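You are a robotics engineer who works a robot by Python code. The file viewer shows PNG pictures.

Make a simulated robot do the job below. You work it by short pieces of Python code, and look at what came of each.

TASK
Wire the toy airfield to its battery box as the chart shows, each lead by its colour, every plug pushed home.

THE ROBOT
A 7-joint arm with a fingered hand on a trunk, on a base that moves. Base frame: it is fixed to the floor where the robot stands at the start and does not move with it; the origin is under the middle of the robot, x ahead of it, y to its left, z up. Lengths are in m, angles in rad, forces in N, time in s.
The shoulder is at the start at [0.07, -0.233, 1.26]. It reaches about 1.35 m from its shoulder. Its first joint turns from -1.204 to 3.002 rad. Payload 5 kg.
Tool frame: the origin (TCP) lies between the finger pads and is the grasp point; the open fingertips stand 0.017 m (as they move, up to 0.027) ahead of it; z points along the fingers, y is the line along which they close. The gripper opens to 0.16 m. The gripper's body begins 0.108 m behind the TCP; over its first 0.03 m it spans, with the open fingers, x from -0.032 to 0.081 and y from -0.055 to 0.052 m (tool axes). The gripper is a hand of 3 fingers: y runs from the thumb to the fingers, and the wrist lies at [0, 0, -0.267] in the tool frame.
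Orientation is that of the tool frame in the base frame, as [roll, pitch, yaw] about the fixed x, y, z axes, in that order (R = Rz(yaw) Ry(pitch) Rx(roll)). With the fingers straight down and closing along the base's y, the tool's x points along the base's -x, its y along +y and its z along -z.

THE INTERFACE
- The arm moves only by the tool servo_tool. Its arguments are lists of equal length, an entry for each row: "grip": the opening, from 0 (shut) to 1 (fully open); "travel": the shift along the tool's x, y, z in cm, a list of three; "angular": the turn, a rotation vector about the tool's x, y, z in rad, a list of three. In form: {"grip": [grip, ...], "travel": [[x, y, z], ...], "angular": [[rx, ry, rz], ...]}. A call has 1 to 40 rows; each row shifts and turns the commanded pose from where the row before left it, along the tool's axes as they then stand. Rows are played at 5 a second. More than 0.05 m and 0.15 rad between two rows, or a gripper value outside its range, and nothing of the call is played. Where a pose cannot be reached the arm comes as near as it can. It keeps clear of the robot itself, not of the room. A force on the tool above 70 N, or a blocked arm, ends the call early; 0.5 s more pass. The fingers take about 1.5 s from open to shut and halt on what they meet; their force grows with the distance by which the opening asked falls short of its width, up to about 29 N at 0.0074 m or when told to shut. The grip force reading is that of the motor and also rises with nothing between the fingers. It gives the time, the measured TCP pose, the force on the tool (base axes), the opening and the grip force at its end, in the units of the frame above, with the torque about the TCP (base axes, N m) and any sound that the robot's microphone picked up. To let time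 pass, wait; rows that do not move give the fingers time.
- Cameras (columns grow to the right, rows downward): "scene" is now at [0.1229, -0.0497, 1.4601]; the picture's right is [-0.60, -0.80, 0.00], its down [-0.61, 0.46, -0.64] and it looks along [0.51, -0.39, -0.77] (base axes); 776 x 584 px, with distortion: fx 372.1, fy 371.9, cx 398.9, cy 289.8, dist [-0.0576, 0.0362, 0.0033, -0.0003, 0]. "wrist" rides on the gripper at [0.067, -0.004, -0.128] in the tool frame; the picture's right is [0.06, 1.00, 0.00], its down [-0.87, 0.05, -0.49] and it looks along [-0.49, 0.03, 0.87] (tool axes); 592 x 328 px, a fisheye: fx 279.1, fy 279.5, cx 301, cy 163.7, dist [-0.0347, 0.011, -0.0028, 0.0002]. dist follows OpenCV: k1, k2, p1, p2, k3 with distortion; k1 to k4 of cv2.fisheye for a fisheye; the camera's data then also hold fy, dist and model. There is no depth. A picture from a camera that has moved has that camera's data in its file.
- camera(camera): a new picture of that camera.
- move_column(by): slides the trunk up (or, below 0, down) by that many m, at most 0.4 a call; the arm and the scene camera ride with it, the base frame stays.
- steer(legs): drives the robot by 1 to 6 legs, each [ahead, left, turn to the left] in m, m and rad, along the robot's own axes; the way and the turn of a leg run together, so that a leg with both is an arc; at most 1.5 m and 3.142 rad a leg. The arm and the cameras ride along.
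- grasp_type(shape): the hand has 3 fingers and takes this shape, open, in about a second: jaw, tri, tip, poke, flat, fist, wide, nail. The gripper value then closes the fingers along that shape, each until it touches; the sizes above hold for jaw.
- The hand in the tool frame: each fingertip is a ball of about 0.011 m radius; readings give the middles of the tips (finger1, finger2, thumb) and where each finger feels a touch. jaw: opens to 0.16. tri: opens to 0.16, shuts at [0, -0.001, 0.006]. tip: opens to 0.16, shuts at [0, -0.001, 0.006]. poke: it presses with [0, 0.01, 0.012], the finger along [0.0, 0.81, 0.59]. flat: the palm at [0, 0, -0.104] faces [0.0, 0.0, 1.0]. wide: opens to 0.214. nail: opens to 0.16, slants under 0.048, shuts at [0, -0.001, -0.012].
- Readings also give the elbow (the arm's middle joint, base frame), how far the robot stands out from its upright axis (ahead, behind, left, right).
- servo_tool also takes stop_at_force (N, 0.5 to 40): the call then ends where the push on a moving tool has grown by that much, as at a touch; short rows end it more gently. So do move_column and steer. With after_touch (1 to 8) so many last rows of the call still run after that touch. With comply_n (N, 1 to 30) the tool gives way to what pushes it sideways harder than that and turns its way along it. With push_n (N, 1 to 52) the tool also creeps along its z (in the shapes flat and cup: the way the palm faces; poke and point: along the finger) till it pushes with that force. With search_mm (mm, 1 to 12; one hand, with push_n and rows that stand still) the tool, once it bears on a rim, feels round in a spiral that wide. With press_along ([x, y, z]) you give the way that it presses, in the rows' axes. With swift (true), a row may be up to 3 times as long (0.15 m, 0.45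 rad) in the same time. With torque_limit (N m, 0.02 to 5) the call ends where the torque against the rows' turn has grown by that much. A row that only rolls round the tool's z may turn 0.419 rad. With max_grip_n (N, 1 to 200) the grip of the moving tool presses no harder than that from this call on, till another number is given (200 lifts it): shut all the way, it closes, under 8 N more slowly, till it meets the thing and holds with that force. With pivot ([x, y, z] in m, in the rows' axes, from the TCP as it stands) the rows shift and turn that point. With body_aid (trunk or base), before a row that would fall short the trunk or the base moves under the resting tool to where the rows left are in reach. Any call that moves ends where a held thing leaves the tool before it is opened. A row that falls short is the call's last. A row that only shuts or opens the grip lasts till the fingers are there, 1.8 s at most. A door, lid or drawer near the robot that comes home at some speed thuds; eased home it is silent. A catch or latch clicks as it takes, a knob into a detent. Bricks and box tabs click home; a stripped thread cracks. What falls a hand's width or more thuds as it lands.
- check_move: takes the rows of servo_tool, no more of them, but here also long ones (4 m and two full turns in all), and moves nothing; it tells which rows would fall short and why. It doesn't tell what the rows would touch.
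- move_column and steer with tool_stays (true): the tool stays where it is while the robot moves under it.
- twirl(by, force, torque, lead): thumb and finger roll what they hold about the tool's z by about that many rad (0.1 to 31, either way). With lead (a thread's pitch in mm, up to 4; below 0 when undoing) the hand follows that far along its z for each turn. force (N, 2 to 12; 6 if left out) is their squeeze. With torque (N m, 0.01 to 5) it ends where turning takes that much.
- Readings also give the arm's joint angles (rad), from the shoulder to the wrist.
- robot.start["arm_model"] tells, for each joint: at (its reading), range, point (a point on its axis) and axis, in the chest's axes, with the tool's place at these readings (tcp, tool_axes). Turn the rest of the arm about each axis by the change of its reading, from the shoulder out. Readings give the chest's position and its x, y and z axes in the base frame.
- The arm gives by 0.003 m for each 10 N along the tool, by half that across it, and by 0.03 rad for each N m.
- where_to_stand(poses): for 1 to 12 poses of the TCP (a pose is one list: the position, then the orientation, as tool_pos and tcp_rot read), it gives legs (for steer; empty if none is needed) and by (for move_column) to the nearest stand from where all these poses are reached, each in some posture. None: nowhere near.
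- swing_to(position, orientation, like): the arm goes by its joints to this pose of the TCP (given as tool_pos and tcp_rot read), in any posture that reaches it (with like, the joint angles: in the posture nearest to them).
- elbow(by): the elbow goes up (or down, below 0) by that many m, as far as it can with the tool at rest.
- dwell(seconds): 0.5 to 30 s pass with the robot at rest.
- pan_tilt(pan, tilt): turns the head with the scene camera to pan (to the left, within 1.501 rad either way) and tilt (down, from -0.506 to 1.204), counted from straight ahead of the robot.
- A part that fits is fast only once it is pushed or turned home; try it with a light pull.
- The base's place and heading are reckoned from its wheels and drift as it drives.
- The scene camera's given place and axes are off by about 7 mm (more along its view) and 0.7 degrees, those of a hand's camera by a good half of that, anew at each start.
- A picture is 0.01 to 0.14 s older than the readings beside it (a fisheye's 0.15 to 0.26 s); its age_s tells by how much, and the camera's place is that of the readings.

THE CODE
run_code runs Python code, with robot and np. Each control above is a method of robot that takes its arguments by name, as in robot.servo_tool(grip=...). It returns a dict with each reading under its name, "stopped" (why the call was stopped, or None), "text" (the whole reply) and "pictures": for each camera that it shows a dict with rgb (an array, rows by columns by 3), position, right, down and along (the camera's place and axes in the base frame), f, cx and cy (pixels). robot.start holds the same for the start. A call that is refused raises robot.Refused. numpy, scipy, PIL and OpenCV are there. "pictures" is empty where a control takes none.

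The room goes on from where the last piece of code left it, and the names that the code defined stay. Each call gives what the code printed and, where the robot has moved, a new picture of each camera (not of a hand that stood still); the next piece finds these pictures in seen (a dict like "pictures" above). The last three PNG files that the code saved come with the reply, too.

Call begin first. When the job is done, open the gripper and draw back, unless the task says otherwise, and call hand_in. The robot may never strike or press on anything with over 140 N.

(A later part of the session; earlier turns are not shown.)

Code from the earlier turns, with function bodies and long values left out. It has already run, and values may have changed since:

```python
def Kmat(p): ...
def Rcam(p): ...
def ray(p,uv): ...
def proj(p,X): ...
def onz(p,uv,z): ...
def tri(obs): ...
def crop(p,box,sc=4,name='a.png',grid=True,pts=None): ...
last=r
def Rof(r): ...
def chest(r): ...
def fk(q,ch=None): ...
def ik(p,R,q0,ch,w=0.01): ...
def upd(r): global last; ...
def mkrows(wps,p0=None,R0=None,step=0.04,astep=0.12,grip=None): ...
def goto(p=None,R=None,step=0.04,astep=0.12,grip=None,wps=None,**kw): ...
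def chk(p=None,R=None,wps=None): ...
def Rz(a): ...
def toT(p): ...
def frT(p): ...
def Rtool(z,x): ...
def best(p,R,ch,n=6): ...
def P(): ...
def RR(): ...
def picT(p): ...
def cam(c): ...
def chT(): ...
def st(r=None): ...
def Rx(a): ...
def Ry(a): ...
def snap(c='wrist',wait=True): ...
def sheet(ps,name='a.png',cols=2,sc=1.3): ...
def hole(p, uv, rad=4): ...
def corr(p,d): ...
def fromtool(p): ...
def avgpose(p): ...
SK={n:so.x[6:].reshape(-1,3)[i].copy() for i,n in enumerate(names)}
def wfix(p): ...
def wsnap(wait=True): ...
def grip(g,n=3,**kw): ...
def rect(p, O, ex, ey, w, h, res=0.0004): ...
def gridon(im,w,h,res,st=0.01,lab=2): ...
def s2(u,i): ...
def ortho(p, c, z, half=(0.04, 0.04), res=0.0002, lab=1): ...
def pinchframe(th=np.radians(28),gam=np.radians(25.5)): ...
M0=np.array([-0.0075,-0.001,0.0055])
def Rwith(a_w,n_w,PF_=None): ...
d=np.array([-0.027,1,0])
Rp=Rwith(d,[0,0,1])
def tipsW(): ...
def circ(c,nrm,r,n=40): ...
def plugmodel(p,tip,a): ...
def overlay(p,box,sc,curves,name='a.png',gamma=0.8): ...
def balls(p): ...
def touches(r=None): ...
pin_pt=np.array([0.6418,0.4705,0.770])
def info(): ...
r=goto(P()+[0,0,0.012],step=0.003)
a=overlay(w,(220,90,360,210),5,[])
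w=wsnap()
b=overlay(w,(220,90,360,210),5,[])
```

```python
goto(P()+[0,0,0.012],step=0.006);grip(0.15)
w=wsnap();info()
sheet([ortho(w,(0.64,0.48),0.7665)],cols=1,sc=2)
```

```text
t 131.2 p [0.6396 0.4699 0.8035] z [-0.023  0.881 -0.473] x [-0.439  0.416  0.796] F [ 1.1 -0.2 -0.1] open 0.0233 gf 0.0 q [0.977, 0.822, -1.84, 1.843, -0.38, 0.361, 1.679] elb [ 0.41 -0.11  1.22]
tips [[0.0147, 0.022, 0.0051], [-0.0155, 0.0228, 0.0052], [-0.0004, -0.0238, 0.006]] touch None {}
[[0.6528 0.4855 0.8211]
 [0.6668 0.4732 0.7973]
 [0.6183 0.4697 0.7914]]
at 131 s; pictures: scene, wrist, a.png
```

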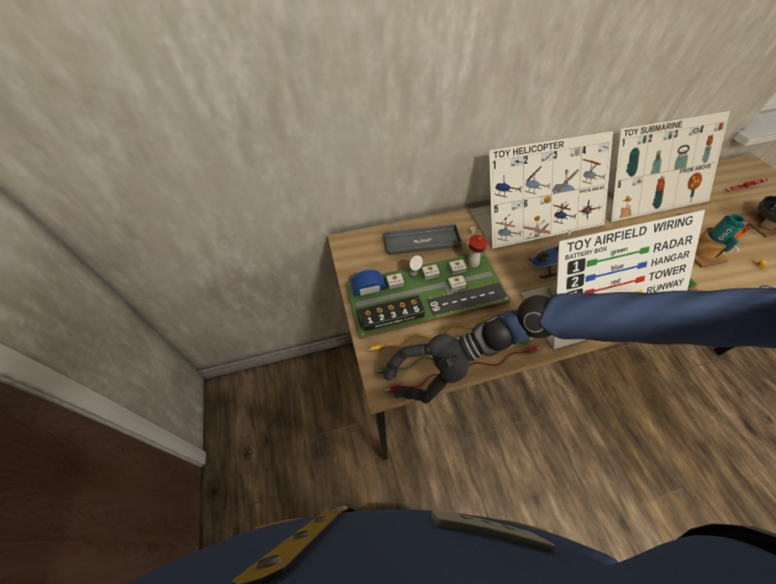

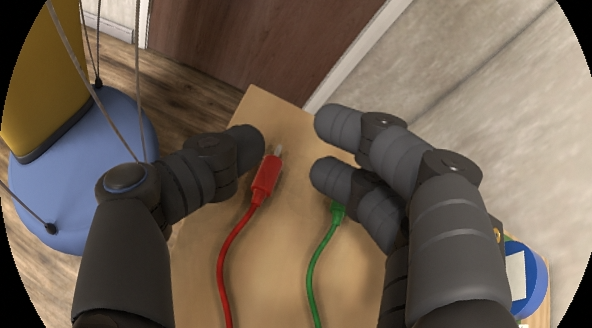

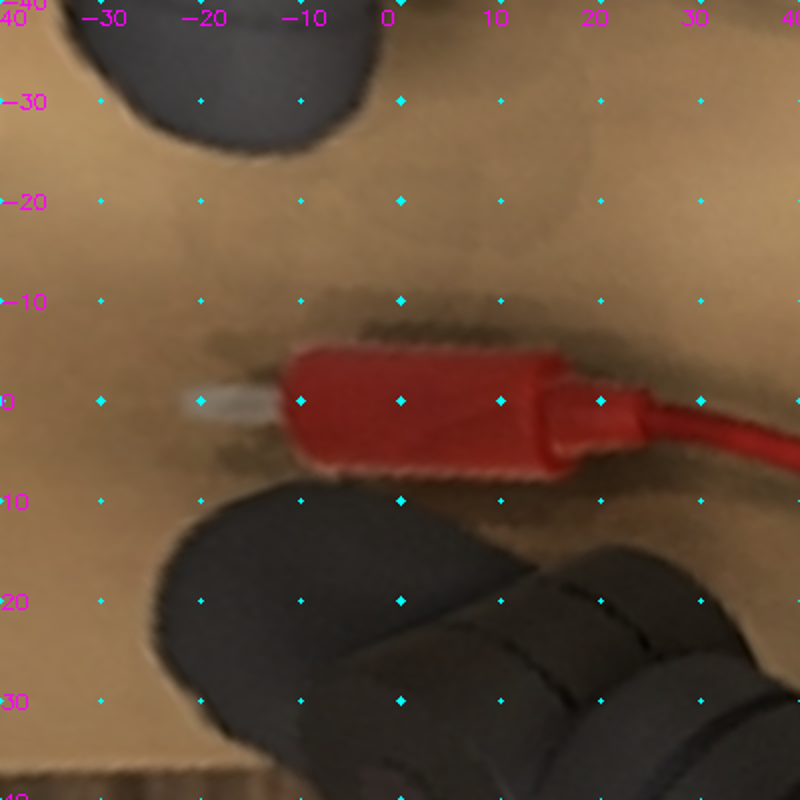

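```python
def info():
    print('t',last['time_s'],'p',P(),'F',toT(last['wrist_force']).round(1),'op',last['opening'],'gf',last['gripper_force'],'tips',np.array(last['fingertips']).tolist(),'touch',last.get('touch'),'h',(tipsW()[:,2]-0.76).round(4),{k:v for k,v in last.items() if 'sound' in k or 'hear' in k})
PF=pinchframe(np.radians(25),np.radians(30));M0=np.array([-0.0075,0.001,0.005])
d=np.array([0.03,1,0]);Rp=Rwith(d,[0,0,1])
pin_pt=np.array([0.639,0.474,0.773])
goto(pin_pt+[0,0,0.015]-Rp@M0,Rp,step=0.01,astep=0.04,grip=0.11);info()
goto(P()+[0,0,-0.02],step=0.002,stop_at_force=2.0);info()
for g in [0.06,0.03]:
    grip(g,max_grip_n=4);info()
    goto(P()+[0,0,-0.006],step=0.001,stop_at_force=2.5);info()
w=wsnap();a=overlay(w,(220,90,360,210),5,balls(w))
```

```text
t 132.2 p [0.6354 0.4708 0.7962] F [ 0.3 -0.4 -0.4] op 0.0189 gf 0.0 tips [[0.0151, 0.0202, 0.0065], [-0.0137, 0.0207, 0.0058], [0.0, -0.02, 0.0049]] touch None h [0.0544 0.0323 0.0251] {}
STOPPED: stopped in row 8: the force on the tool changed by as much as was asked; the commanded pose now lies on the row's line, as far along as the tool got
t 134.2 p [0.6352 0.4717 0.7841] F [-0.  -0.9  2.6] op 0.0179 gf 0.0 tips [[0.0141, 0.019, 0.0061], [-0.0137, 0.0207, 0.0058], [0.0, -0.02, 0.0049]] touch [None, None, [-0.0067, -0.0228, 0.0189]] h [0.0411 0.0202 0.013 ] {}
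t 135.8 p [0.635  0.4718 0.784 ] F [ 0.5  0.3 -0.8] op 0.0085 gf 0.0 tips [[0.0148, 0.0158, 0.0062], [-0.0156, 0.0166, 0.0063], [0.0004, -0.016, 0.0048]] touch None h [0.0401 0.0165 0.0151] {}
STOPPED: stopped in row 4: the force on the tool changed by as much as was asked; the commanded pose now lies on the row's line, as far along as the tool got
t 137.2 p [0.6342 0.4716 0.781 ] F [ 1.2 -0.9  1.3] op 0.0085 gf 0.0 tips [[0.0148, 0.0158, 0.0062], [-0.0156, 0.0166, 0.0063], [0.0004, -0.016, 0.0048]] touch [None, None, [-0.0079, -0.0185, 0.0194]] h [0.0371 0.0135 0.0121] {}
t 138.2 p [0.6339 0.4719 0.7806] F [-0.  -0.7  0.8] op 0.0066 gf 2.9 tips [[0.0149, 0.0119, 0.0063], [-0.0148, 0.0127, 0.0067], [0.0004, -0.013, 0.0042]] touch [None, [-0.0137, 0.004, 0.0072], [-0.0087, -0.0064, 0.0054]] h [0.035  0.0118 0.0133] {}
STOPPED: stopped in row 4: the force on the tool changed by as much as was asked; the commanded pose now lies on the row's line, as far along as the tool got
t 139.5 p [0.6346 0.4716 0.7811] F [ 0.5 -1.2 -0.6] op 0.0063 gf 2.7 tips [[0.0149, 0.0119, 0.0063], [-0.0148, 0.0127, 0.0067], [0.0004, -0.013, 0.0042]] touch [None, [-0.0127, 0.0038, 0.0073], [-0.0084, -0.0062, 0.0061]] h [0.0355 0.0123 0.0138] {}
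at 140 s; pictures: scene, wrist, a.png
```

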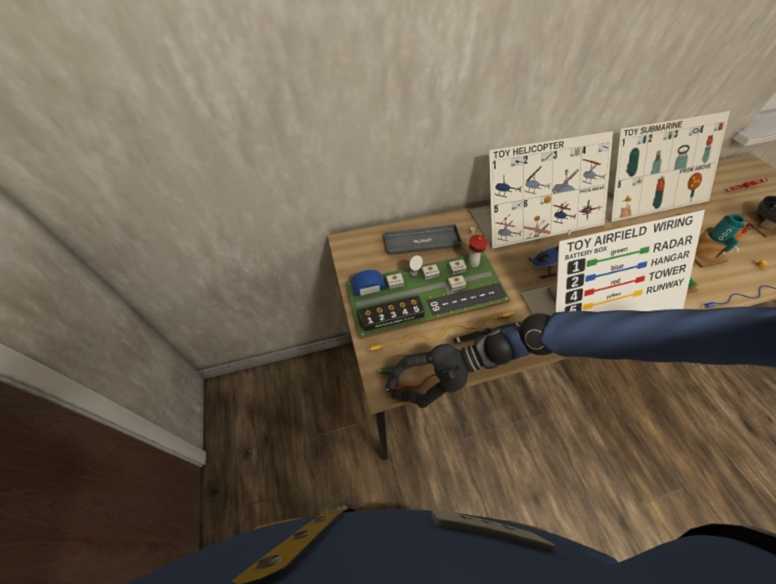

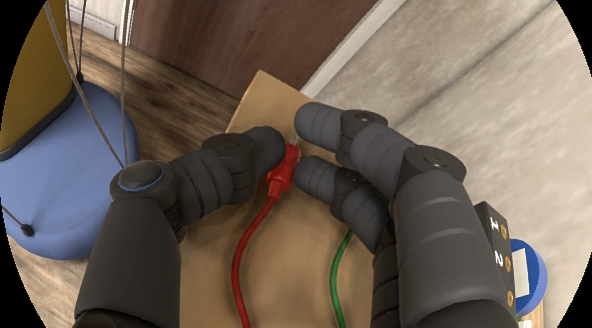

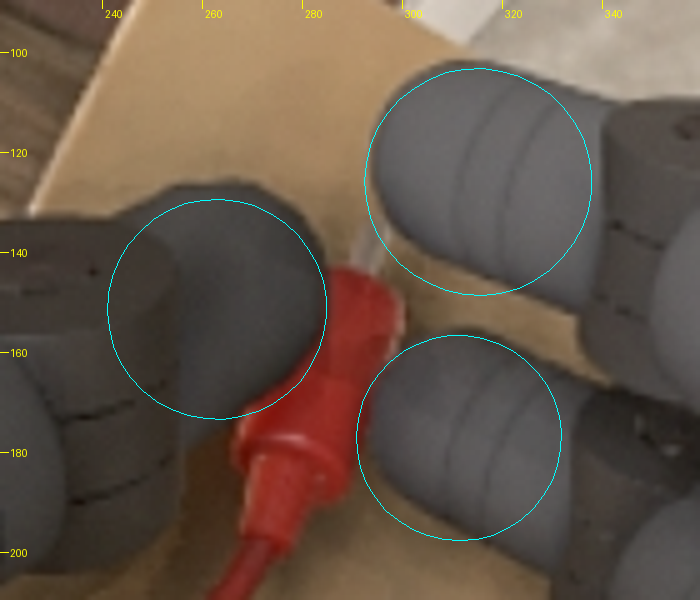

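```python
r=goto(P()+[0,0,0.012],step=0.003);info()
w=wsnap();a=overlay(w,(220,90,360,210),5,[]);info()
upd(robot.dwell(seconds=3));info()
w=wsnap();b=overlay(w,(220,90,360,210),5,[]);sheet([np.array(a),np.array(b)],sc=1)
```

```text
t 141.3 p [0.635  0.4712 0.7926] F [-0.8  0.1 -0.6] op 0.004 gf 1.5 tips [[0.0149, 0.0119, 0.0063], [-0.0151, 0.0138, 0.0067], [0.0004, -0.013, 0.0042]] touch [None, [-0.0129, 0.0044, 0.0077], [-0.0072, -0.0061, 0.0071]] h [0.047  0.0241 0.0253] {}
t 141.9 p [0.6349 0.4713 0.7926] F [ 0.5 -0.2  0. ] op 0.005 gf 0.1 tips [[0.0149, 0.0119, 0.0063], [-0.0147, 0.0131, 0.0073], [-0.0002, -0.0135, 0.0034]] touch None h [0.047  0.0238 0.0249] {}
t 144.9 p [0.6349 0.4714 0.7926] F [-0.6 -0.6  0.1] op 0.0049 gf 0.1 tips [[0.0149, 0.0119, 0.0063], [-0.0147, 0.0131, 0.0073], [-0.0002, -0.0135, 0.0034]] touch None h [0.047  0.0238 0.0249] {}
at 145 s; pictures: scene, wrist, a.png
```

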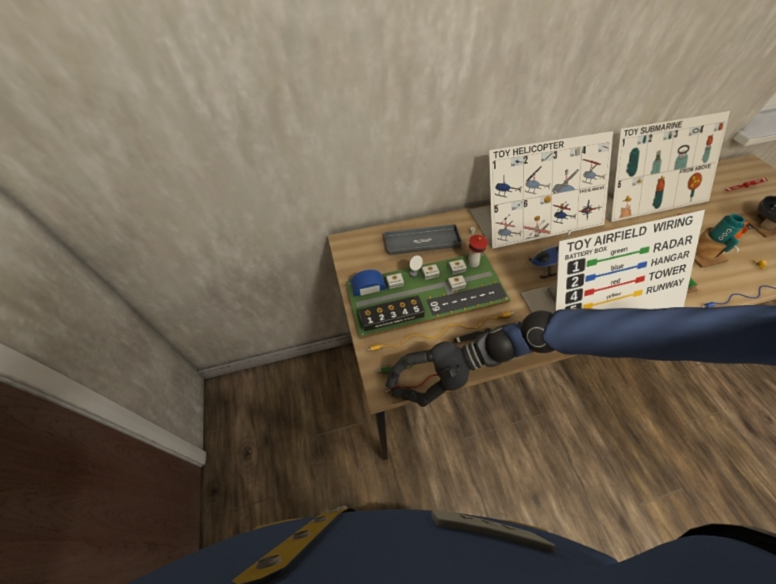

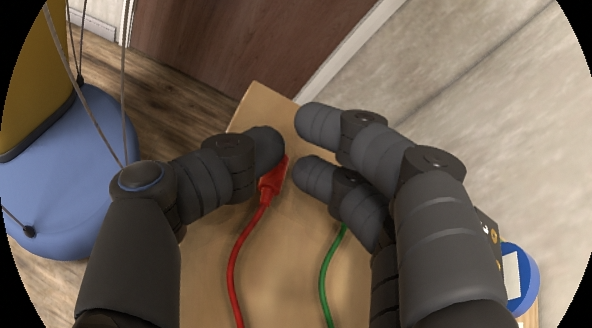

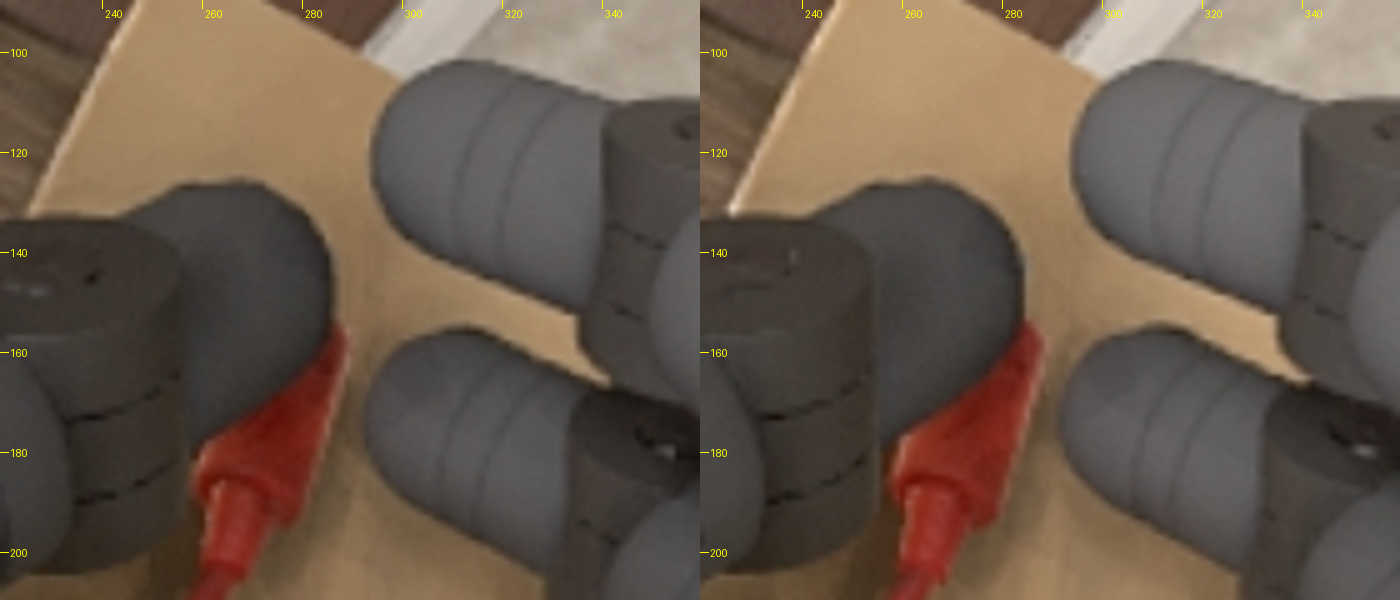

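```python
grip(0.11)
w=wsnap();o1=ortho(w,(0.64,0.47),0.7665)
goto(P()+[0,0,-0.016],step=0.002,stop_at_force=2.5);info()
grip(0.06);goto(P()+[0,0,-0.002],step=0.001);grip(0.025,max_grip_n=4);info()
goto(P()+[0.002,-0.032,0.0005],step=0.005);info()
grip(0.13);goto(P()+[0,0,0.03],step=0.015)
w=wsnap();o2=ortho(w,(0.64,0.45),0.7665);sheet([o1,o2],sc=1.5)
```

```text
STOPPED: stopped in row 6: the force on the tool changed by as much as was asked; the commanded pose now lies on the row's line, as far along as the tool got
t 148.8 p [0.6346 0.4729 0.7837] F [-0.6 -0.8  0.8] op 0.0168 gf 0.1 tips [[0.0156, 0.0189, 0.0076], [-0.0147, 0.0186, 0.0071], [-0.0001, -0.02, 0.0057]] touch [None, None, [-0.0068, -0.0232, 0.0192]] h [0.0412 0.0175 0.0122] {}
t 152.0 p [0.6341 0.4718 0.7819] F [ 0.9 -0.6  1.1] op 0.0036 gf 1.0 tips [[0.0151, 0.0109, 0.0054], [-0.0151, 0.013, 0.0057], [-0.0001, -0.0124, 0.0045]] touch [None, [-0.0143, 0.0033, 0.008], [-0.009, -0.0062, 0.0071]] h [0.0364 0.0135 0.0143] {}
t 153.8 p [0.6372 0.44   0.7823] F [0.7 0.6 0.3] op 0.002 gf 0.6 tips [[0.0145, 0.0109, 0.0069], [-0.0153, 0.0132, 0.0073], [0.0, -0.0136, 0.0049]] touch [None, [-0.0143, 0.0031, 0.008], [-0.0095, -0.0073, 0.008]] h [0.0356 0.0131 0.0141] {}
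at 157 s; pictures: scene, wrist, a.png
```

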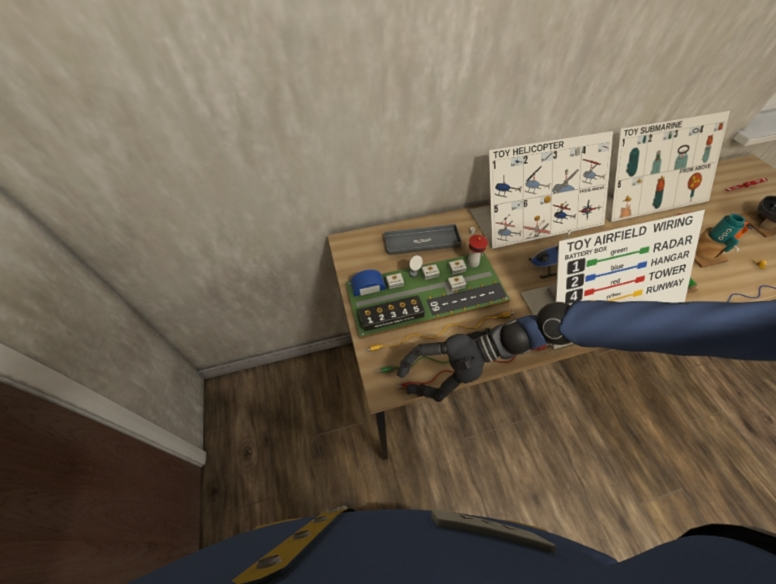

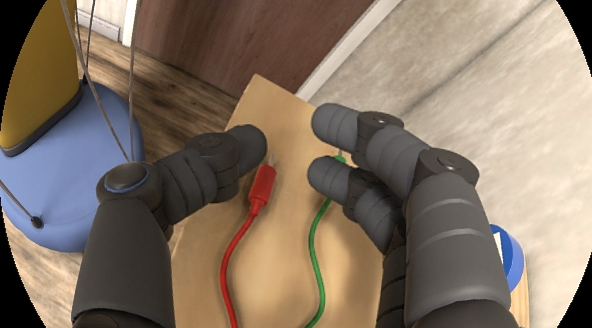

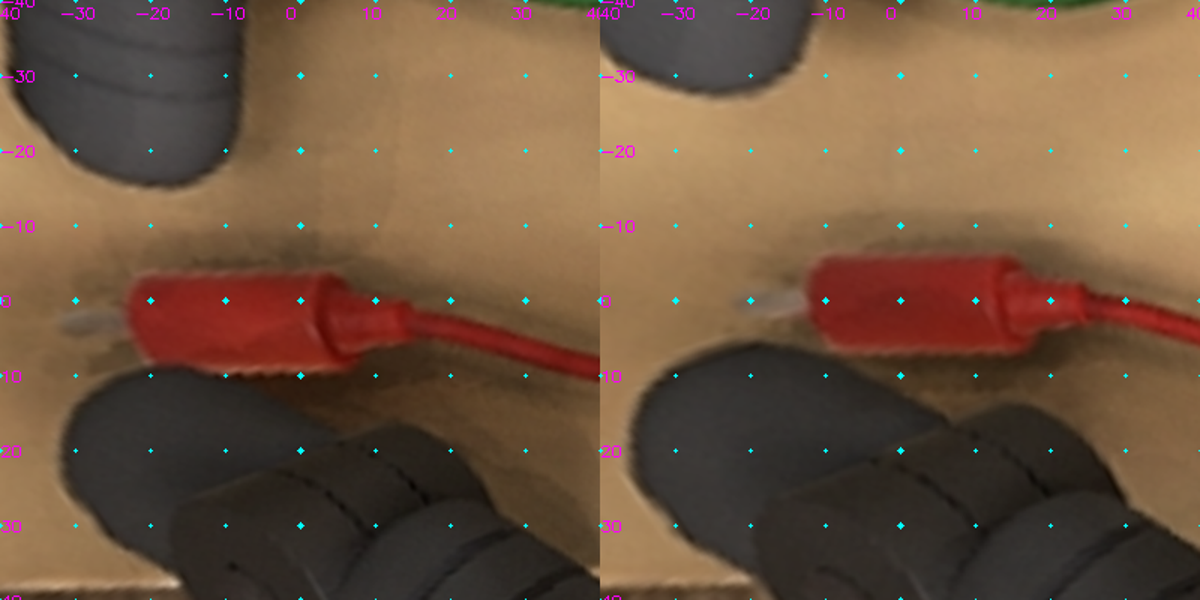

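```python
def Rdown(d):
    # fingers straight down, pin direction d along tool -x
    d=np.array([d[0],d[1],0.]);return Rtool([0,0,-1],-d)
Rn=Rdown([0,1])
goto(P()+[0,0,0.05]);
goto([0.64,0.44,0.86],Rn);st()
upd(robot.grasp_type(shape='nail'));grip(0.14,max_grip_n=200);info()
goto([0.6397,0.4395,0.785],Rn,step=0.02);info()
w=wsnap();o2=ortho(w,(0.64,0.45),0.7665);sheet([o2],cols=1,sc=1.5)
```

```text
t 162.6 p [0.6401 0.4403 0.8589] z [ 0.001  0.004 -1.   ] x [ 0.004 -1.    -0.004] F [ 0.5 -0.2  0.8] open 0.0201 gf 0.1 q [1.564, 0.284, -2.231, 2.131, -0.99, -0.344, -0.08] elb [0.68 0.08 1.45]
t 166.6 p [0.6395 0.4399 0.8596] F [ 0.4 -0.9  0. ] op 0.0212 gf 0.0 tips [[0.0148, 0.0201, -0.0115], [-0.0151, 0.0201, -0.0117], [0.0003, -0.0236, -0.0127]] touch None h [0.111  0.1113 0.1123] {}
t 168.0 p [0.6413 0.4395 0.7838] F [1.4 0.4 0.3] op 0.0216 gf 0.1 tips [[0.015, 0.0209, -0.0127], [-0.0152, 0.0217, -0.0114], [0.0003, -0.0236, -0.0127]] touch None h [0.0364 0.0352 0.0365] {}
at 169 s; pictures: scene, wrist, a.png
```

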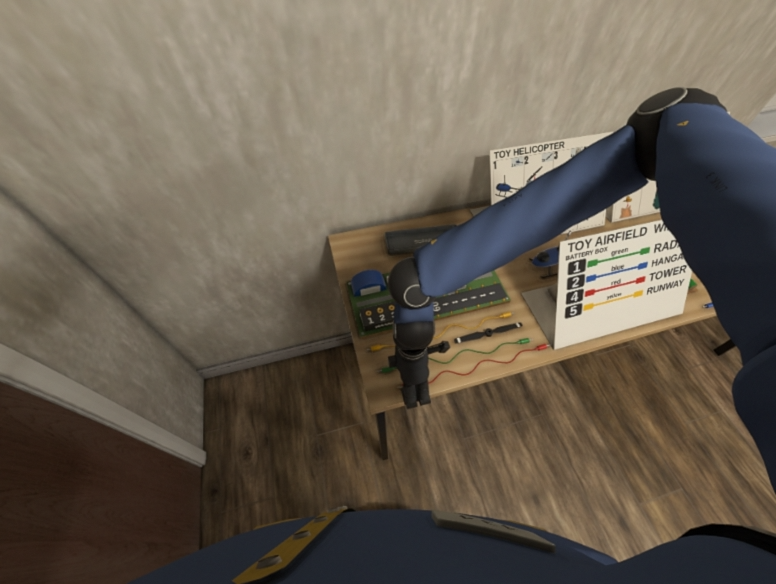

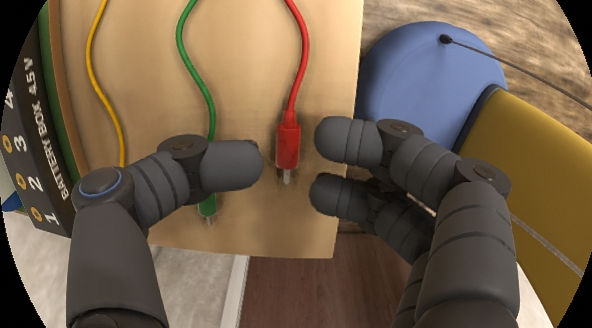

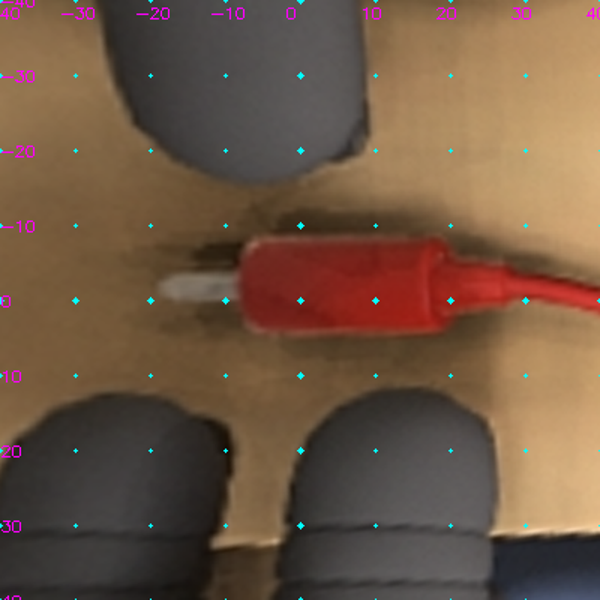

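```python
goto([0.641,0.4365,0.768],Rn,step=0.008);info()
goto(P()+[0,0,-0.012],step=0.002,stop_at_force=2.5);info()
w=wsnap();a=overlay(w,(220,90,360,210),5,balls(w));o1=ortho(w,(0.64,0.44),0.7665)
grip(0.0,n=6,max_grip_n=5,push_n=3);info()
w=wsnap();b=overlay(w,(220,90,360,210),5,balls(w));sheet([np.array(a),np.array(b)],sc=1);info()
```

```text
t 169.3 p [0.6401 0.438  0.7691] F [0.1 0.7 0.7] op 0.0216 gf 0.0 tips [[0.015, 0.0209, -0.0127], [-0.0152, 0.0217, -0.0114], [0.0003, -0.0236, -0.0127]] touch None h [0.0219 0.0205 0.0218] {}
STOPPED: stopped in row 6: the force on the tool changed by as much as was asked; the commanded pose now lies on the row's line, as far along as the tool got
t 171.2 p [0.6395 0.4377 0.7586] F [ 0.1 -0.2  1.5] op 0.0215 gf 0.1 tips [[0.015, 0.0209, -0.0127], [-0.0152, 0.0217, -0.0114], [0.0003, -0.0236, -0.0127]] touch [None, [-0.0176, 0.0184, -0.001], None] h [0.0114 0.01   0.0113] {}
t 173.8 p [0.6397 0.4373 0.7582] F [ 0.1 -0.4  2.4] op 0.0062 gf 5.2 tips [[0.0151, 0.0115, -0.0117], [-0.0146, 0.0137, -0.0115], [0.0002, -0.0155, -0.0143]] touch [[0.0144, 0.0034, -0.0085], [-0.0151, 0.0077, -0.0075], [-0.0013, -0.0075, -0.0099]] h [0.01   0.0096 0.0125] {}
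t 174.5 p [0.6398 0.4373 0.7582] F [ 0.3 -1.3  3.4] op 0.0063 gf 4.3 tips [[0.0151, 0.0115, -0.0117], [-0.0146, 0.0137, -0.0115], [0.0002, -0.0155, -0.0143]] touch [[0.0144, 0.0028, -0.0087], [-0.0147, 0.007, -0.0077], [-0.0007, -0.0072, -0.0103]] h [0.01   0.0097 0.0125] {}
at 175 s; pictures: scene, wrist, a.png
```

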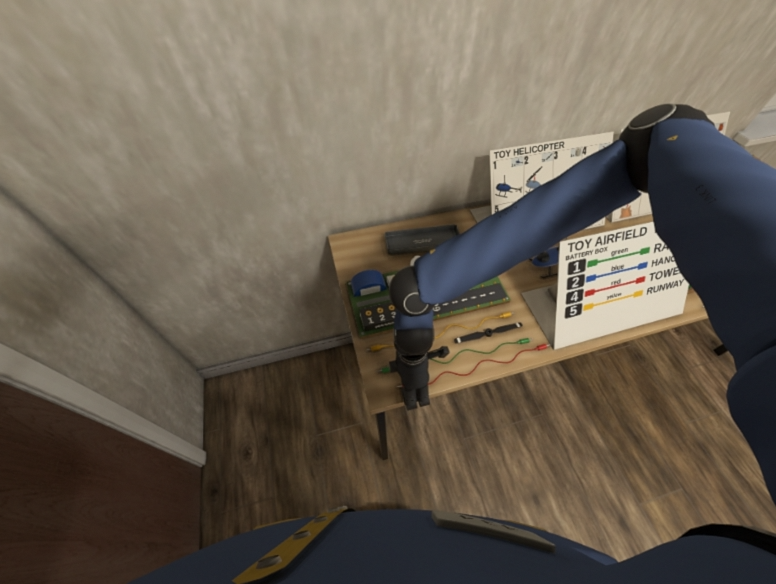

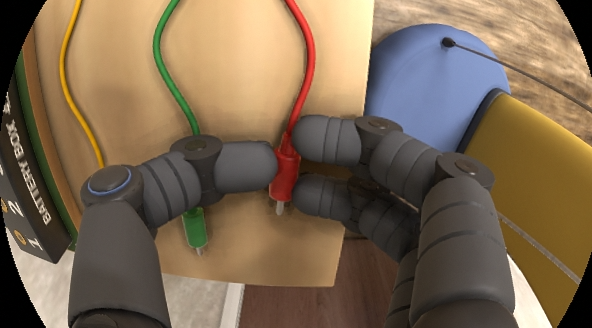

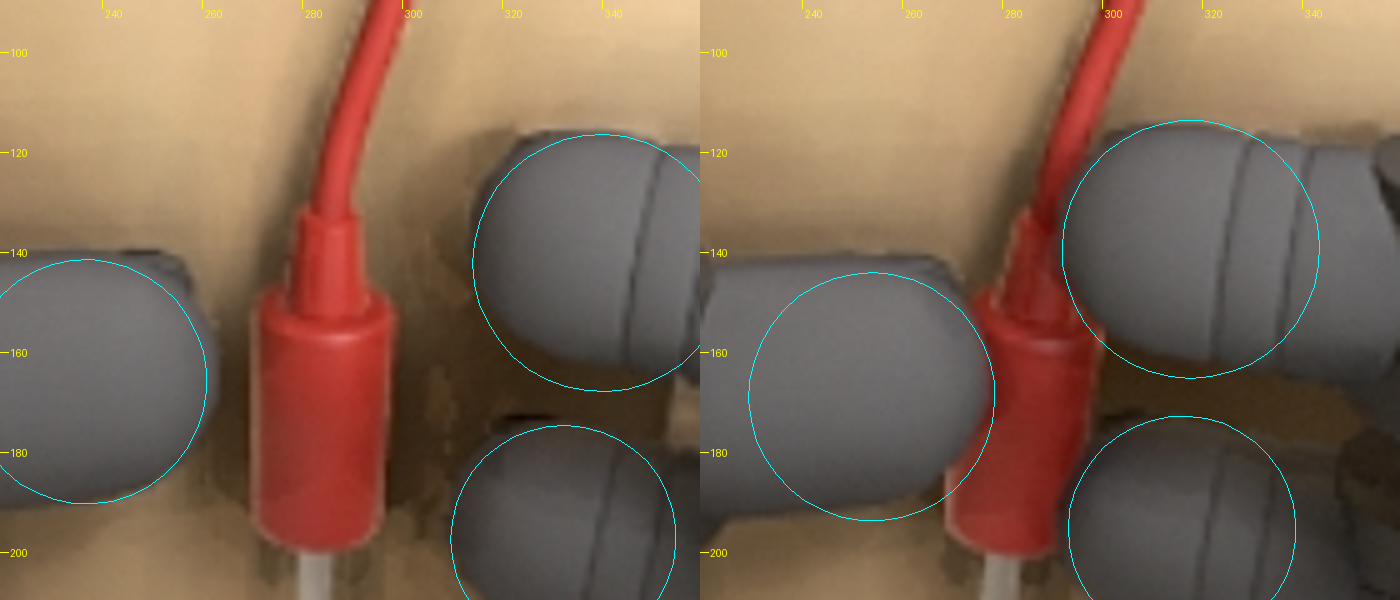

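```python
r=goto(P()+[0,0,0.016],step=0.008);info()
w=wsnap();a=overlay(w,(220,100,360,240),5,[]);info()
upd(robot.dwell(seconds=3));info()
w=wsnap();b=overlay(w,(220,100,360,240),5,[]);sheet([np.array(a),np.array(b)],sc=1)
```

```text
t 175.4 p [0.6397 0.437  0.773 ] F [ 0.4  0.6 -0.6] op 0.0058 gf 4.3 tips [[0.0151, 0.0115, -0.0117], [-0.0146, 0.0137, -0.0115], [-0.0004, -0.0161, -0.0128]] touch [[0.014, 0.0033, -0.0078], [-0.0144, 0.0044, -0.0088], [-0.0014, -0.007, -0.01]] h [0.0248 0.0244 0.0258] {}
t 176.1 p [0.6396 0.437  0.7728] F [-0.1 -0.2  0.3] op 0.0058 gf 4.7 tips [[0.0151, 0.0115, -0.0117], [-0.0146, 0.0137, -0.0115], [-0.0004, -0.0161, -0.0128]] touch [[0.014, 0.0035, -0.0082], [-0.0142, 0.0038, -0.009], [-0.0009, -0.0071, -0.0092]] h [0.0246 0.0242 0.0256] {}
t 179.7 p [0.6396 0.437  0.7728] F [-0.1 -0.2 -0.2] op 0.0058 gf 5.0 tips [[0.0151, 0.0115, -0.0117], [-0.0146, 0.0137, -0.0115], [-0.0004, -0.0161, -0.0128]] touch [[0.014, 0.0028, -0.0099], [-0.0143, 0.0037, -0.0087], [-0.0009, -0.007, -0.0099]] h [0.0246 0.0242 0.0256] {}
at 180 s; pictures: scene, wrist, a.png
```

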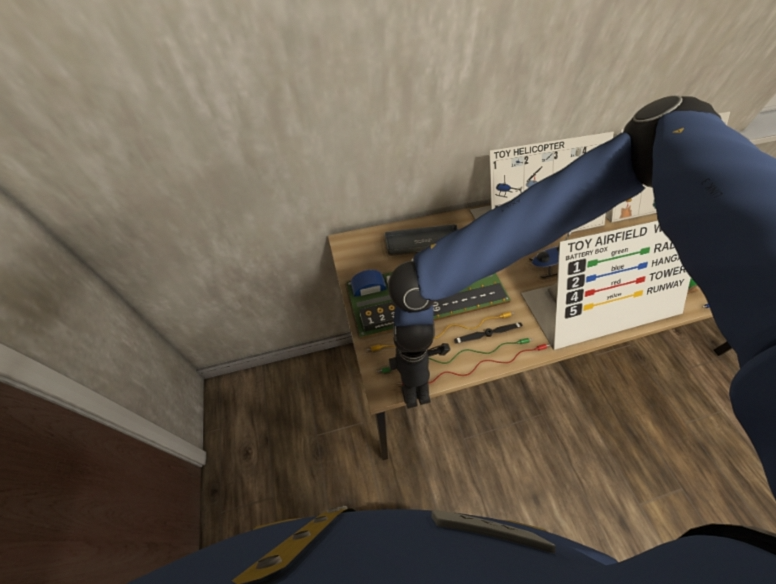

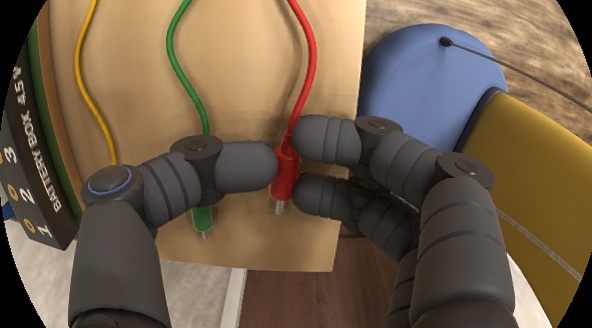

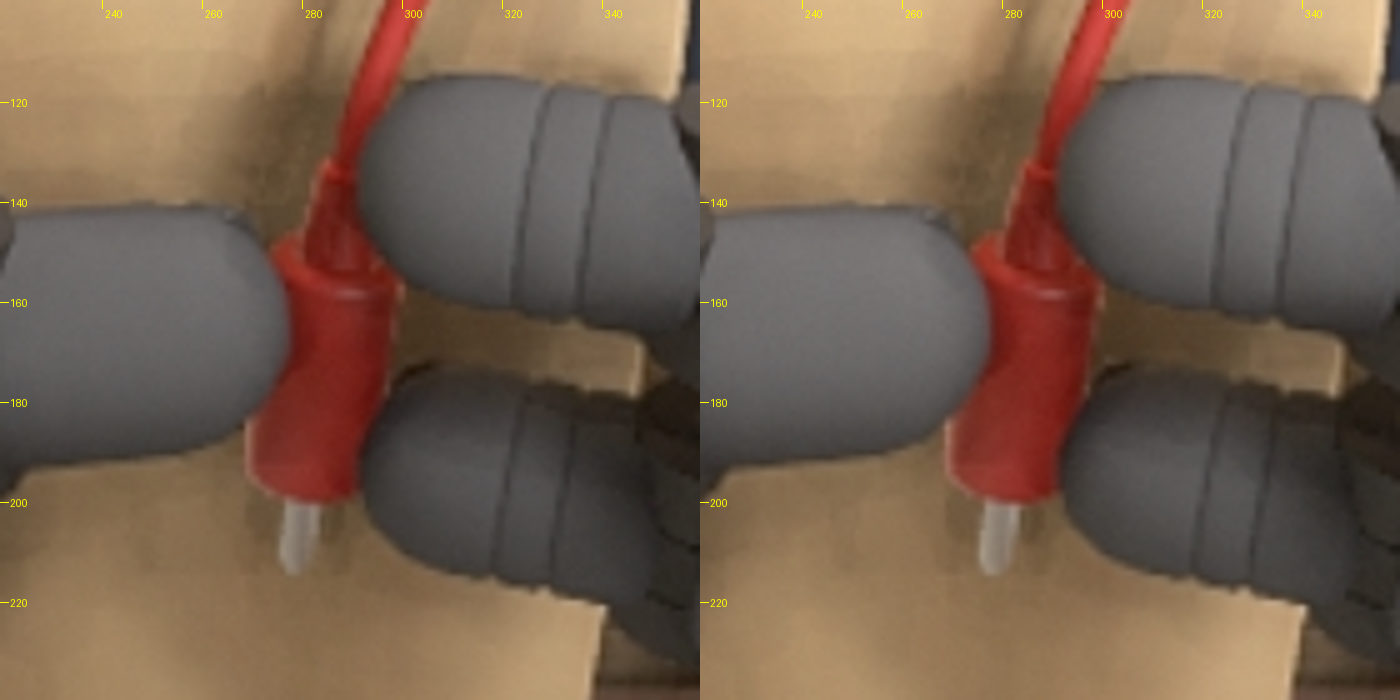

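```python
def toolcam(w):
    q=dict(w);R=w['R'];q['position']=R.T@(w['position']-w['P'])
    q['right'],q['down'],q['along']=(R.T@Rcam(w)).T;return q
wt=toolcam(w);print(wt['position'],wt['along'])
tip=onz(wt,(278,212.5),-0.0065);rear=onz(wt,(288,134),-0.0065);print(tip,rear,np.linalg.norm(tip-rear))
a_t=(tip-rear)/np.linalg.norm(tip-rear)
overlay(wt,(220,100,360,240),7,plugmodel(wt,tip,a_t)+[circ(np.array(t),np.array(t)-wt['position'],0.010) for t in last['fingertips']])
for psi in [0,0.3,0.6]:
    Rh=Rtool([np.cos(psi),np.sin(psi),0],[0,0,1])
    b=best(SK['4']+[0,0,0.03],Rh,chT());print(psi,b,fk(b[1],chT())[2][[3,4,5]])
```

```text
[ 0.0648 -0.0003 -0.1195] [-0.5032  0.0445  0.863 ]
[-0.0317 -0.0044 -0.0065] [ 0.0138 -0.0013 -0.0065] 0.045590843117679795
0 (np.float64(0.7366749574218382), array([ 0.0308,  0.421 , -0.9759,  1.721 ,  0.7294, -0.0375,  1.8843])) [[0.1707 0.1394 0.9385]
 [0.4882 0.4003 0.8268]
 [0.5824 0.4014 0.8301]]
0.3 (np.float64(0.792325367080225), array([ 0.2011,  0.6179, -1.1529,  1.7209,  0.5797,  0.0403,  2.1127])) [[0.2173 0.0278 0.9977]
 [0.5037 0.2967 0.8334]
 [0.5943 0.3226 0.8301]]
0.6 (np.float64(0.8101765628645641), array([ 0.2569,  0.6913, -1.0911,  1.6723,  0.2573,  0.2599,  2.1918])) [[ 0.2296 -0.0116  1.028 ]
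 [ 0.5458  0.2111  0.8499]
 [ 0.6289  0.2508  0.8301]]
at 180 s; pictures: a.png
```

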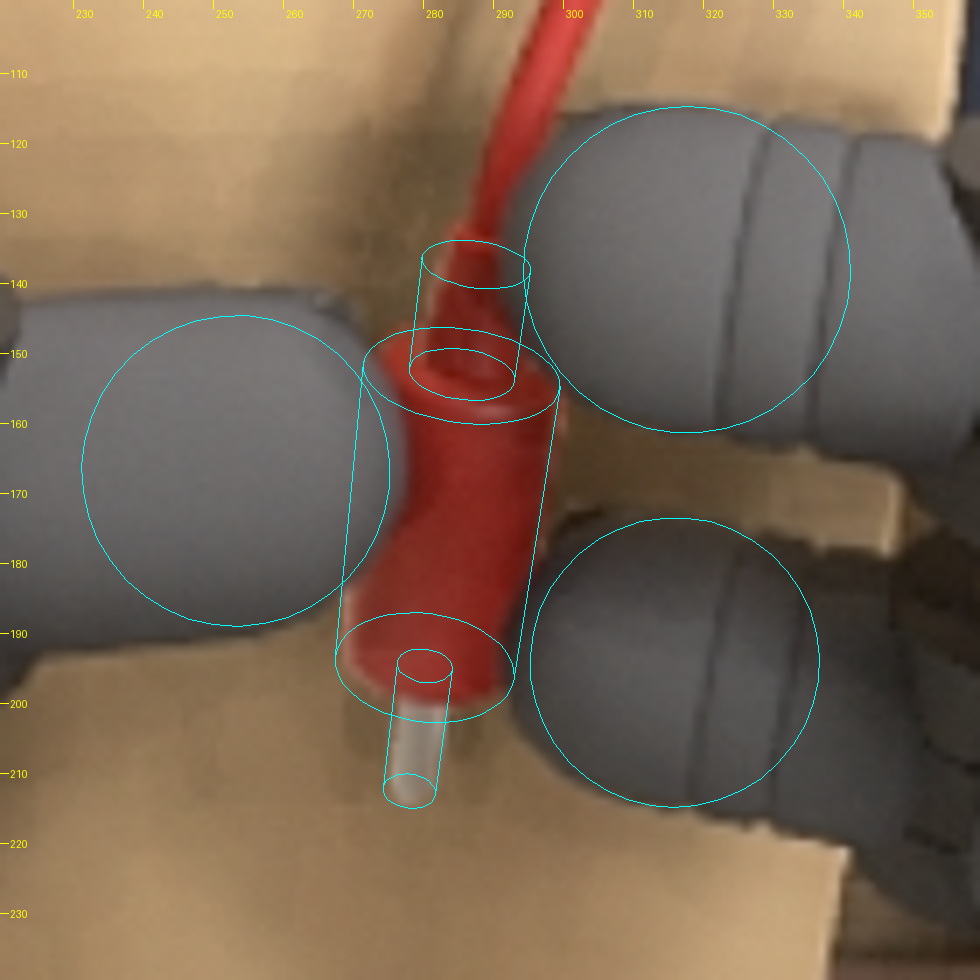

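```python
def Rlevel(psi,pitch=0.0,a_t=np.array([-1,0,0.])):
    # tool orientation such that plug axis a_t points down (tilted by pitch), fingers toward heading psi
    a=np.array(a_t,float);a/=np.linalg.norm(a);f=np.array([0,0,1.]);f=f-a*(f@a);f/=np.linalg.norm(f)
    A=np.array([a,f,np.cross(a,f)]).T
    aw=np.array([0,0,-1.]);fw=np.array([1.,0,0]);B=np.array([aw,fw,np.cross(aw,fw)]).T
    return Rz(psi)@Ry(pitch)@B@A.T
Rh=Rlevel(0.3,0.0,a_t)
wps=[([0.65,0.41,0.83],Rn),([0.70,0.37,0.88],Rz(0.6)@Rn),([0.73,0.36,0.89],Rlevel(0.3,0.6,a_t)),([0.75,0.36,0.89],Rh)]
c=chk(wps=wps)
if 'would fall short' not in c['text']:
    for p,R in wps[:3]:
        r=goto(p,R,step=0.015,astep=0.08);st()
        if r['stopped']:break
info()
```

```text
would fall short: row 8, 9, 10, 11 (row 8: joint 3, 7 at its end (1 is at the shoulder); short by 0.001 m and 0.052 rad; another posture of the arm reaches the last pose; with body_aid the robot looks for a place from which the rows are in reach)
fingertips at the last pose, as now bent (base frame): [[0.818, 0.01, 0.907], [0.817, 0.006, 0.877], [0.82, 0.036, 0.89]]
t 180.2 p [0.6396 0.437  0.7728] F [-0.8  0.2 -0.3] op 0.0058 gf 5.4 tips [[0.0151, 0.0115, -0.0117], [-0.0146, 0.0137, -0.0115], [-0.0004, -0.0161, -0.0128]] touch [[0.0138, 0.0029, -0.0095], [-0.0145, 0.0033, -0.009], [-0.0012, -0.0073, -0.0097]] h [0.0246 0.0242 0.0256] {}
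at 180 s; pictures: scene, wrist
```

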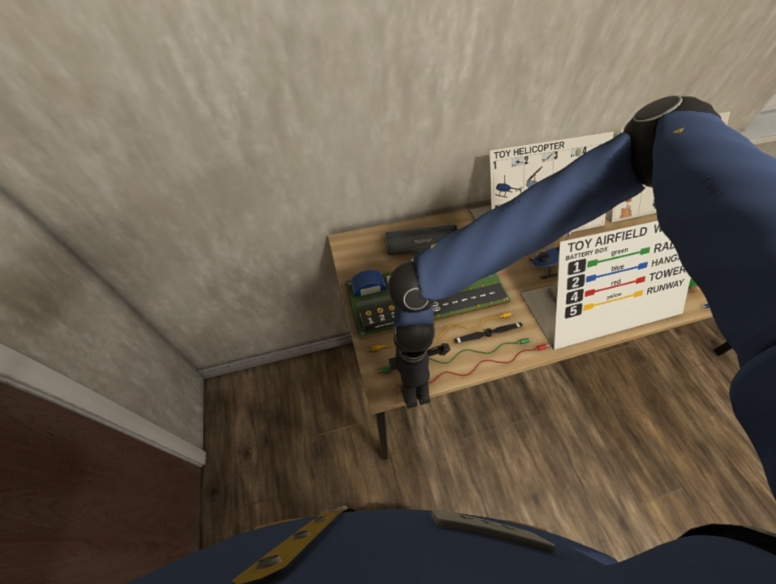

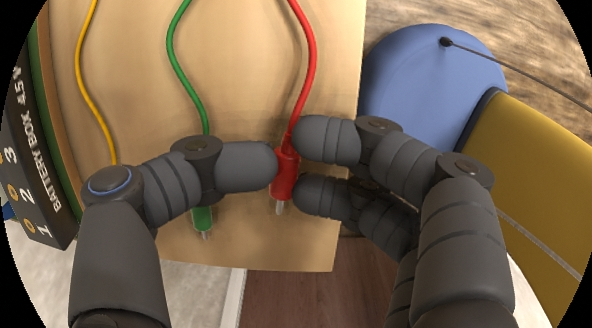

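```python
goto([0.634,0.45,0.772],Rn,step=0.005)
goto(P()+[0,0,-0.02],step=0.002,stop_at_force=2.5);info()
grip(0.14);goto(P()+[0,0,0.03],step=0.01)
w=wsnap();o1=ortho(w,(0.635,0.46),0.7665)
goto(P()+[0,0,0.06]);upd(robot.grasp_type(shape='tip'));grip(0.11)
PF=pinchframe(np.radians(22),np.radians(30));M0=np.array([-0.0075,0.000,0.005])
Rp=Rwith([0,1,0],[0,0,1])
goto(np.array([0.634,0.455,0.85]),Rp);goto(np.array([0.634,0.453,0.795])-Rp@M0,Rp,step=0.02);st()
w=wsnap();o2=ortho(w,(0.635,0.46),0.7665);sheet([o1,o2],sc=1.5)
```

```text
STOPPED: stopped in row 9: the force on the tool changed by as much as was asked; the commanded pose now lies on the row's line, as far along as the tool got
t 183.3 p [0.6337 0.4505 0.7598] F [ 0.2 -1.2  1.2] op 0.0058 gf 4.8 tips [[0.0151, 0.0115, -0.0117], [-0.0146, 0.0137, -0.0115], [0.0004, -0.0154, -0.0143]] touch [[0.0143, 0.0031, -0.0089], [-0.0136, 0.0055, -0.009], [-0.0005, -0.0065, -0.0105]] h [0.0114 0.0112 0.0142] {}
t 197.6 p [0.6292 0.4502 0.8018] z [ 0.002  0.93  -0.368] x [-0.503  0.319  0.803] F [-0.5  0.6 -0.2] open 0.0177 gf 0.0 q [0.764, 0.869, -1.592, 1.791, -0.478, 0.471, 1.484] elb [ 0.34 -0.11  1.18]
at 198 s; pictures: scene, wrist, a.png
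```

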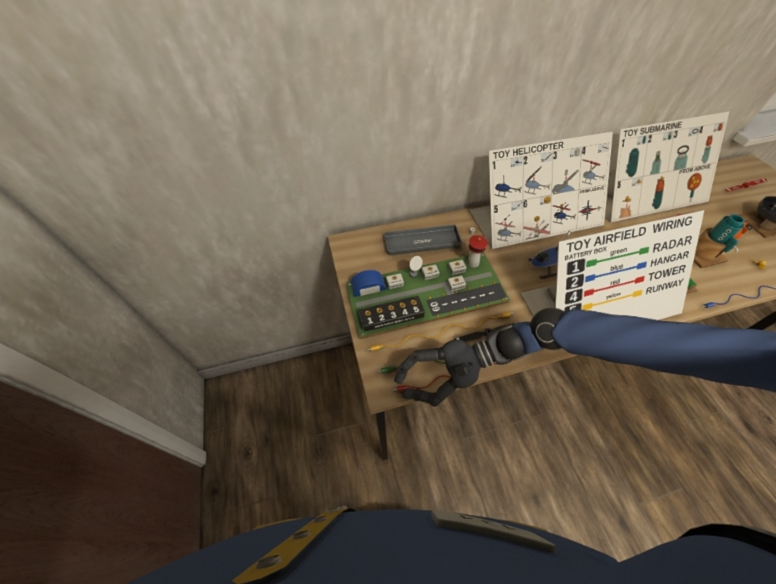

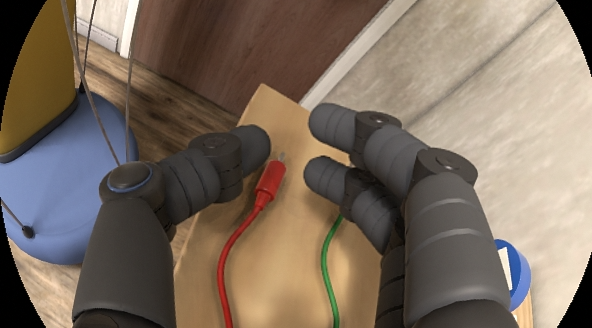

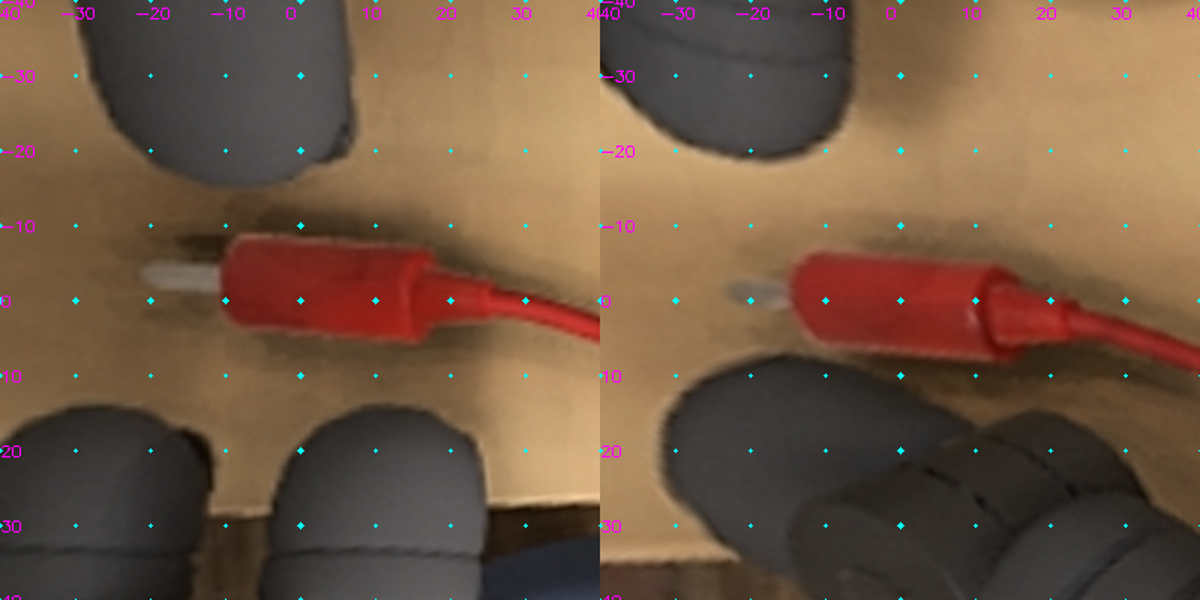

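```python
def halfang():
    t=last.get('touch');f=np.array(last['fingertips'])
    if not t or t[1] is None or t[2] is None: return None
    n2=np.array(t[1])-f[1];n3=np.array(t[2])-f[2];n2/=np.linalg.norm(n2);n3/=np.linalg.norm(n3)
    return round(np.degrees(np.arccos(-n2@n3))/2,1),(RR()@n2).round(2),(RR()@n3).round(2)
d=np.array([0.08,1,0]);Rp=Rwith(d,[0,0,1])
pin_pt=np.array([0.635,0.455,0.773])
goto(pin_pt+[0,0,0.012]-Rp@M0,Rp,step=0.01,astep=0.04);info()
goto(P()+[0,0,-0.02],step=0.002,stop_at_force=2.5);info()
grip(0.055,max_grip_n=4);info()
goto(P()+[0,0,-0.006],step=0.001,stop_at_force=4);info()
grip(0.0,n=4,max_grip_n=5);info();print(halfang())
w=wsnap();a=overlay(w,(220,90,360,210),5,balls(w));info();print(halfang())
```

```text
t 199.0 p [0.632  0.4535 0.7923] F [-0.7 -0.9  0.5] op 0.0177 gf 0.0 tips [[0.0149, 0.0185, 0.0062], [-0.0152, 0.0185, 0.0056], [-0.0002, -0.0204, 0.0054]] touch None h [0.0505 0.0266 0.0206] {}
STOPPED: stopped in row 7: the force on the tool changed by as much as was asked; the commanded pose now lies on the row's line, as far along as the tool got
t 200.8 p [0.6307 0.4541 0.7834] F [-0.2  0.   0.7] op 0.0173 gf 0.1 tips [[0.0149, 0.0185, 0.0062], [-0.0152, 0.0185, 0.0056], [-0.0002, -0.0204, 0.0054]] touch None h [0.0416 0.0177 0.0117] {}
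t 202.8 p [0.6305 0.4541 0.7835] F [ 0.4 -0.1  0.2] op 0.0077 gf 0.1 tips [[0.0152, 0.0156, 0.0068], [-0.015, 0.0146, 0.0057], [-0.0004, -0.0164, 0.0056]] touch None h [0.0404 0.0161 0.0135] {}
STOPPED: stopped in row 5: the force on the tool changed by as much as was asked; the commanded pose now lies on the row's line, as far along as the tool got
t 204.3 p [0.6315 0.4539 0.7822] F [ 0.7 -0.5  2.4] op 0.0077 gf 0.1 tips [[0.0152, 0.0156, 0.0068], [-0.015, 0.0146, 0.0057], [-0.0004, -0.0164, 0.0056]] touch [None, None, [-0.0071, -0.0246, 0.0111]] h [0.0391 0.0148 0.0122] {}
t 205.6 p [0.6317 0.454  0.7822] F [-0.5 -0.3  1.1] op 0.0 gf 4.7 tips [[0.0149, 0.0062, 0.005], [-0.0152, 0.0111, 0.0078], [-0.0003, -0.0084, 0.0045]] touch [None, [-0.0123, 0.0022, 0.0062], [-0.0042, -0.0054, 0.0056]] h [0.0352 0.0122 0.0164] {}
(np.float64(16.9), array([-0.98, -0.15, -0.13]), array([ 0.91, -0.01, -0.43]))
t 206.2 p [0.6316 0.454  0.7823] F [ 0.9 -0.3  2. ] op 0.0 gf 5.3 tips [[0.0149, 0.0062, 0.005], [-0.0156, 0.0096, 0.007], [-0.0003, -0.0084, 0.0045]] touch [None, [-0.0132, 0.0017, 0.0066], [-0.0044, -0.0055, 0.0057]] h [0.0353 0.0116 0.0165] {}
(np.float64(19.4), array([-0.98, -0.05, -0.19]), array([ 0.89, -0.01, -0.46]))
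at 206 s; pictures: scene, wrist, a.png
```

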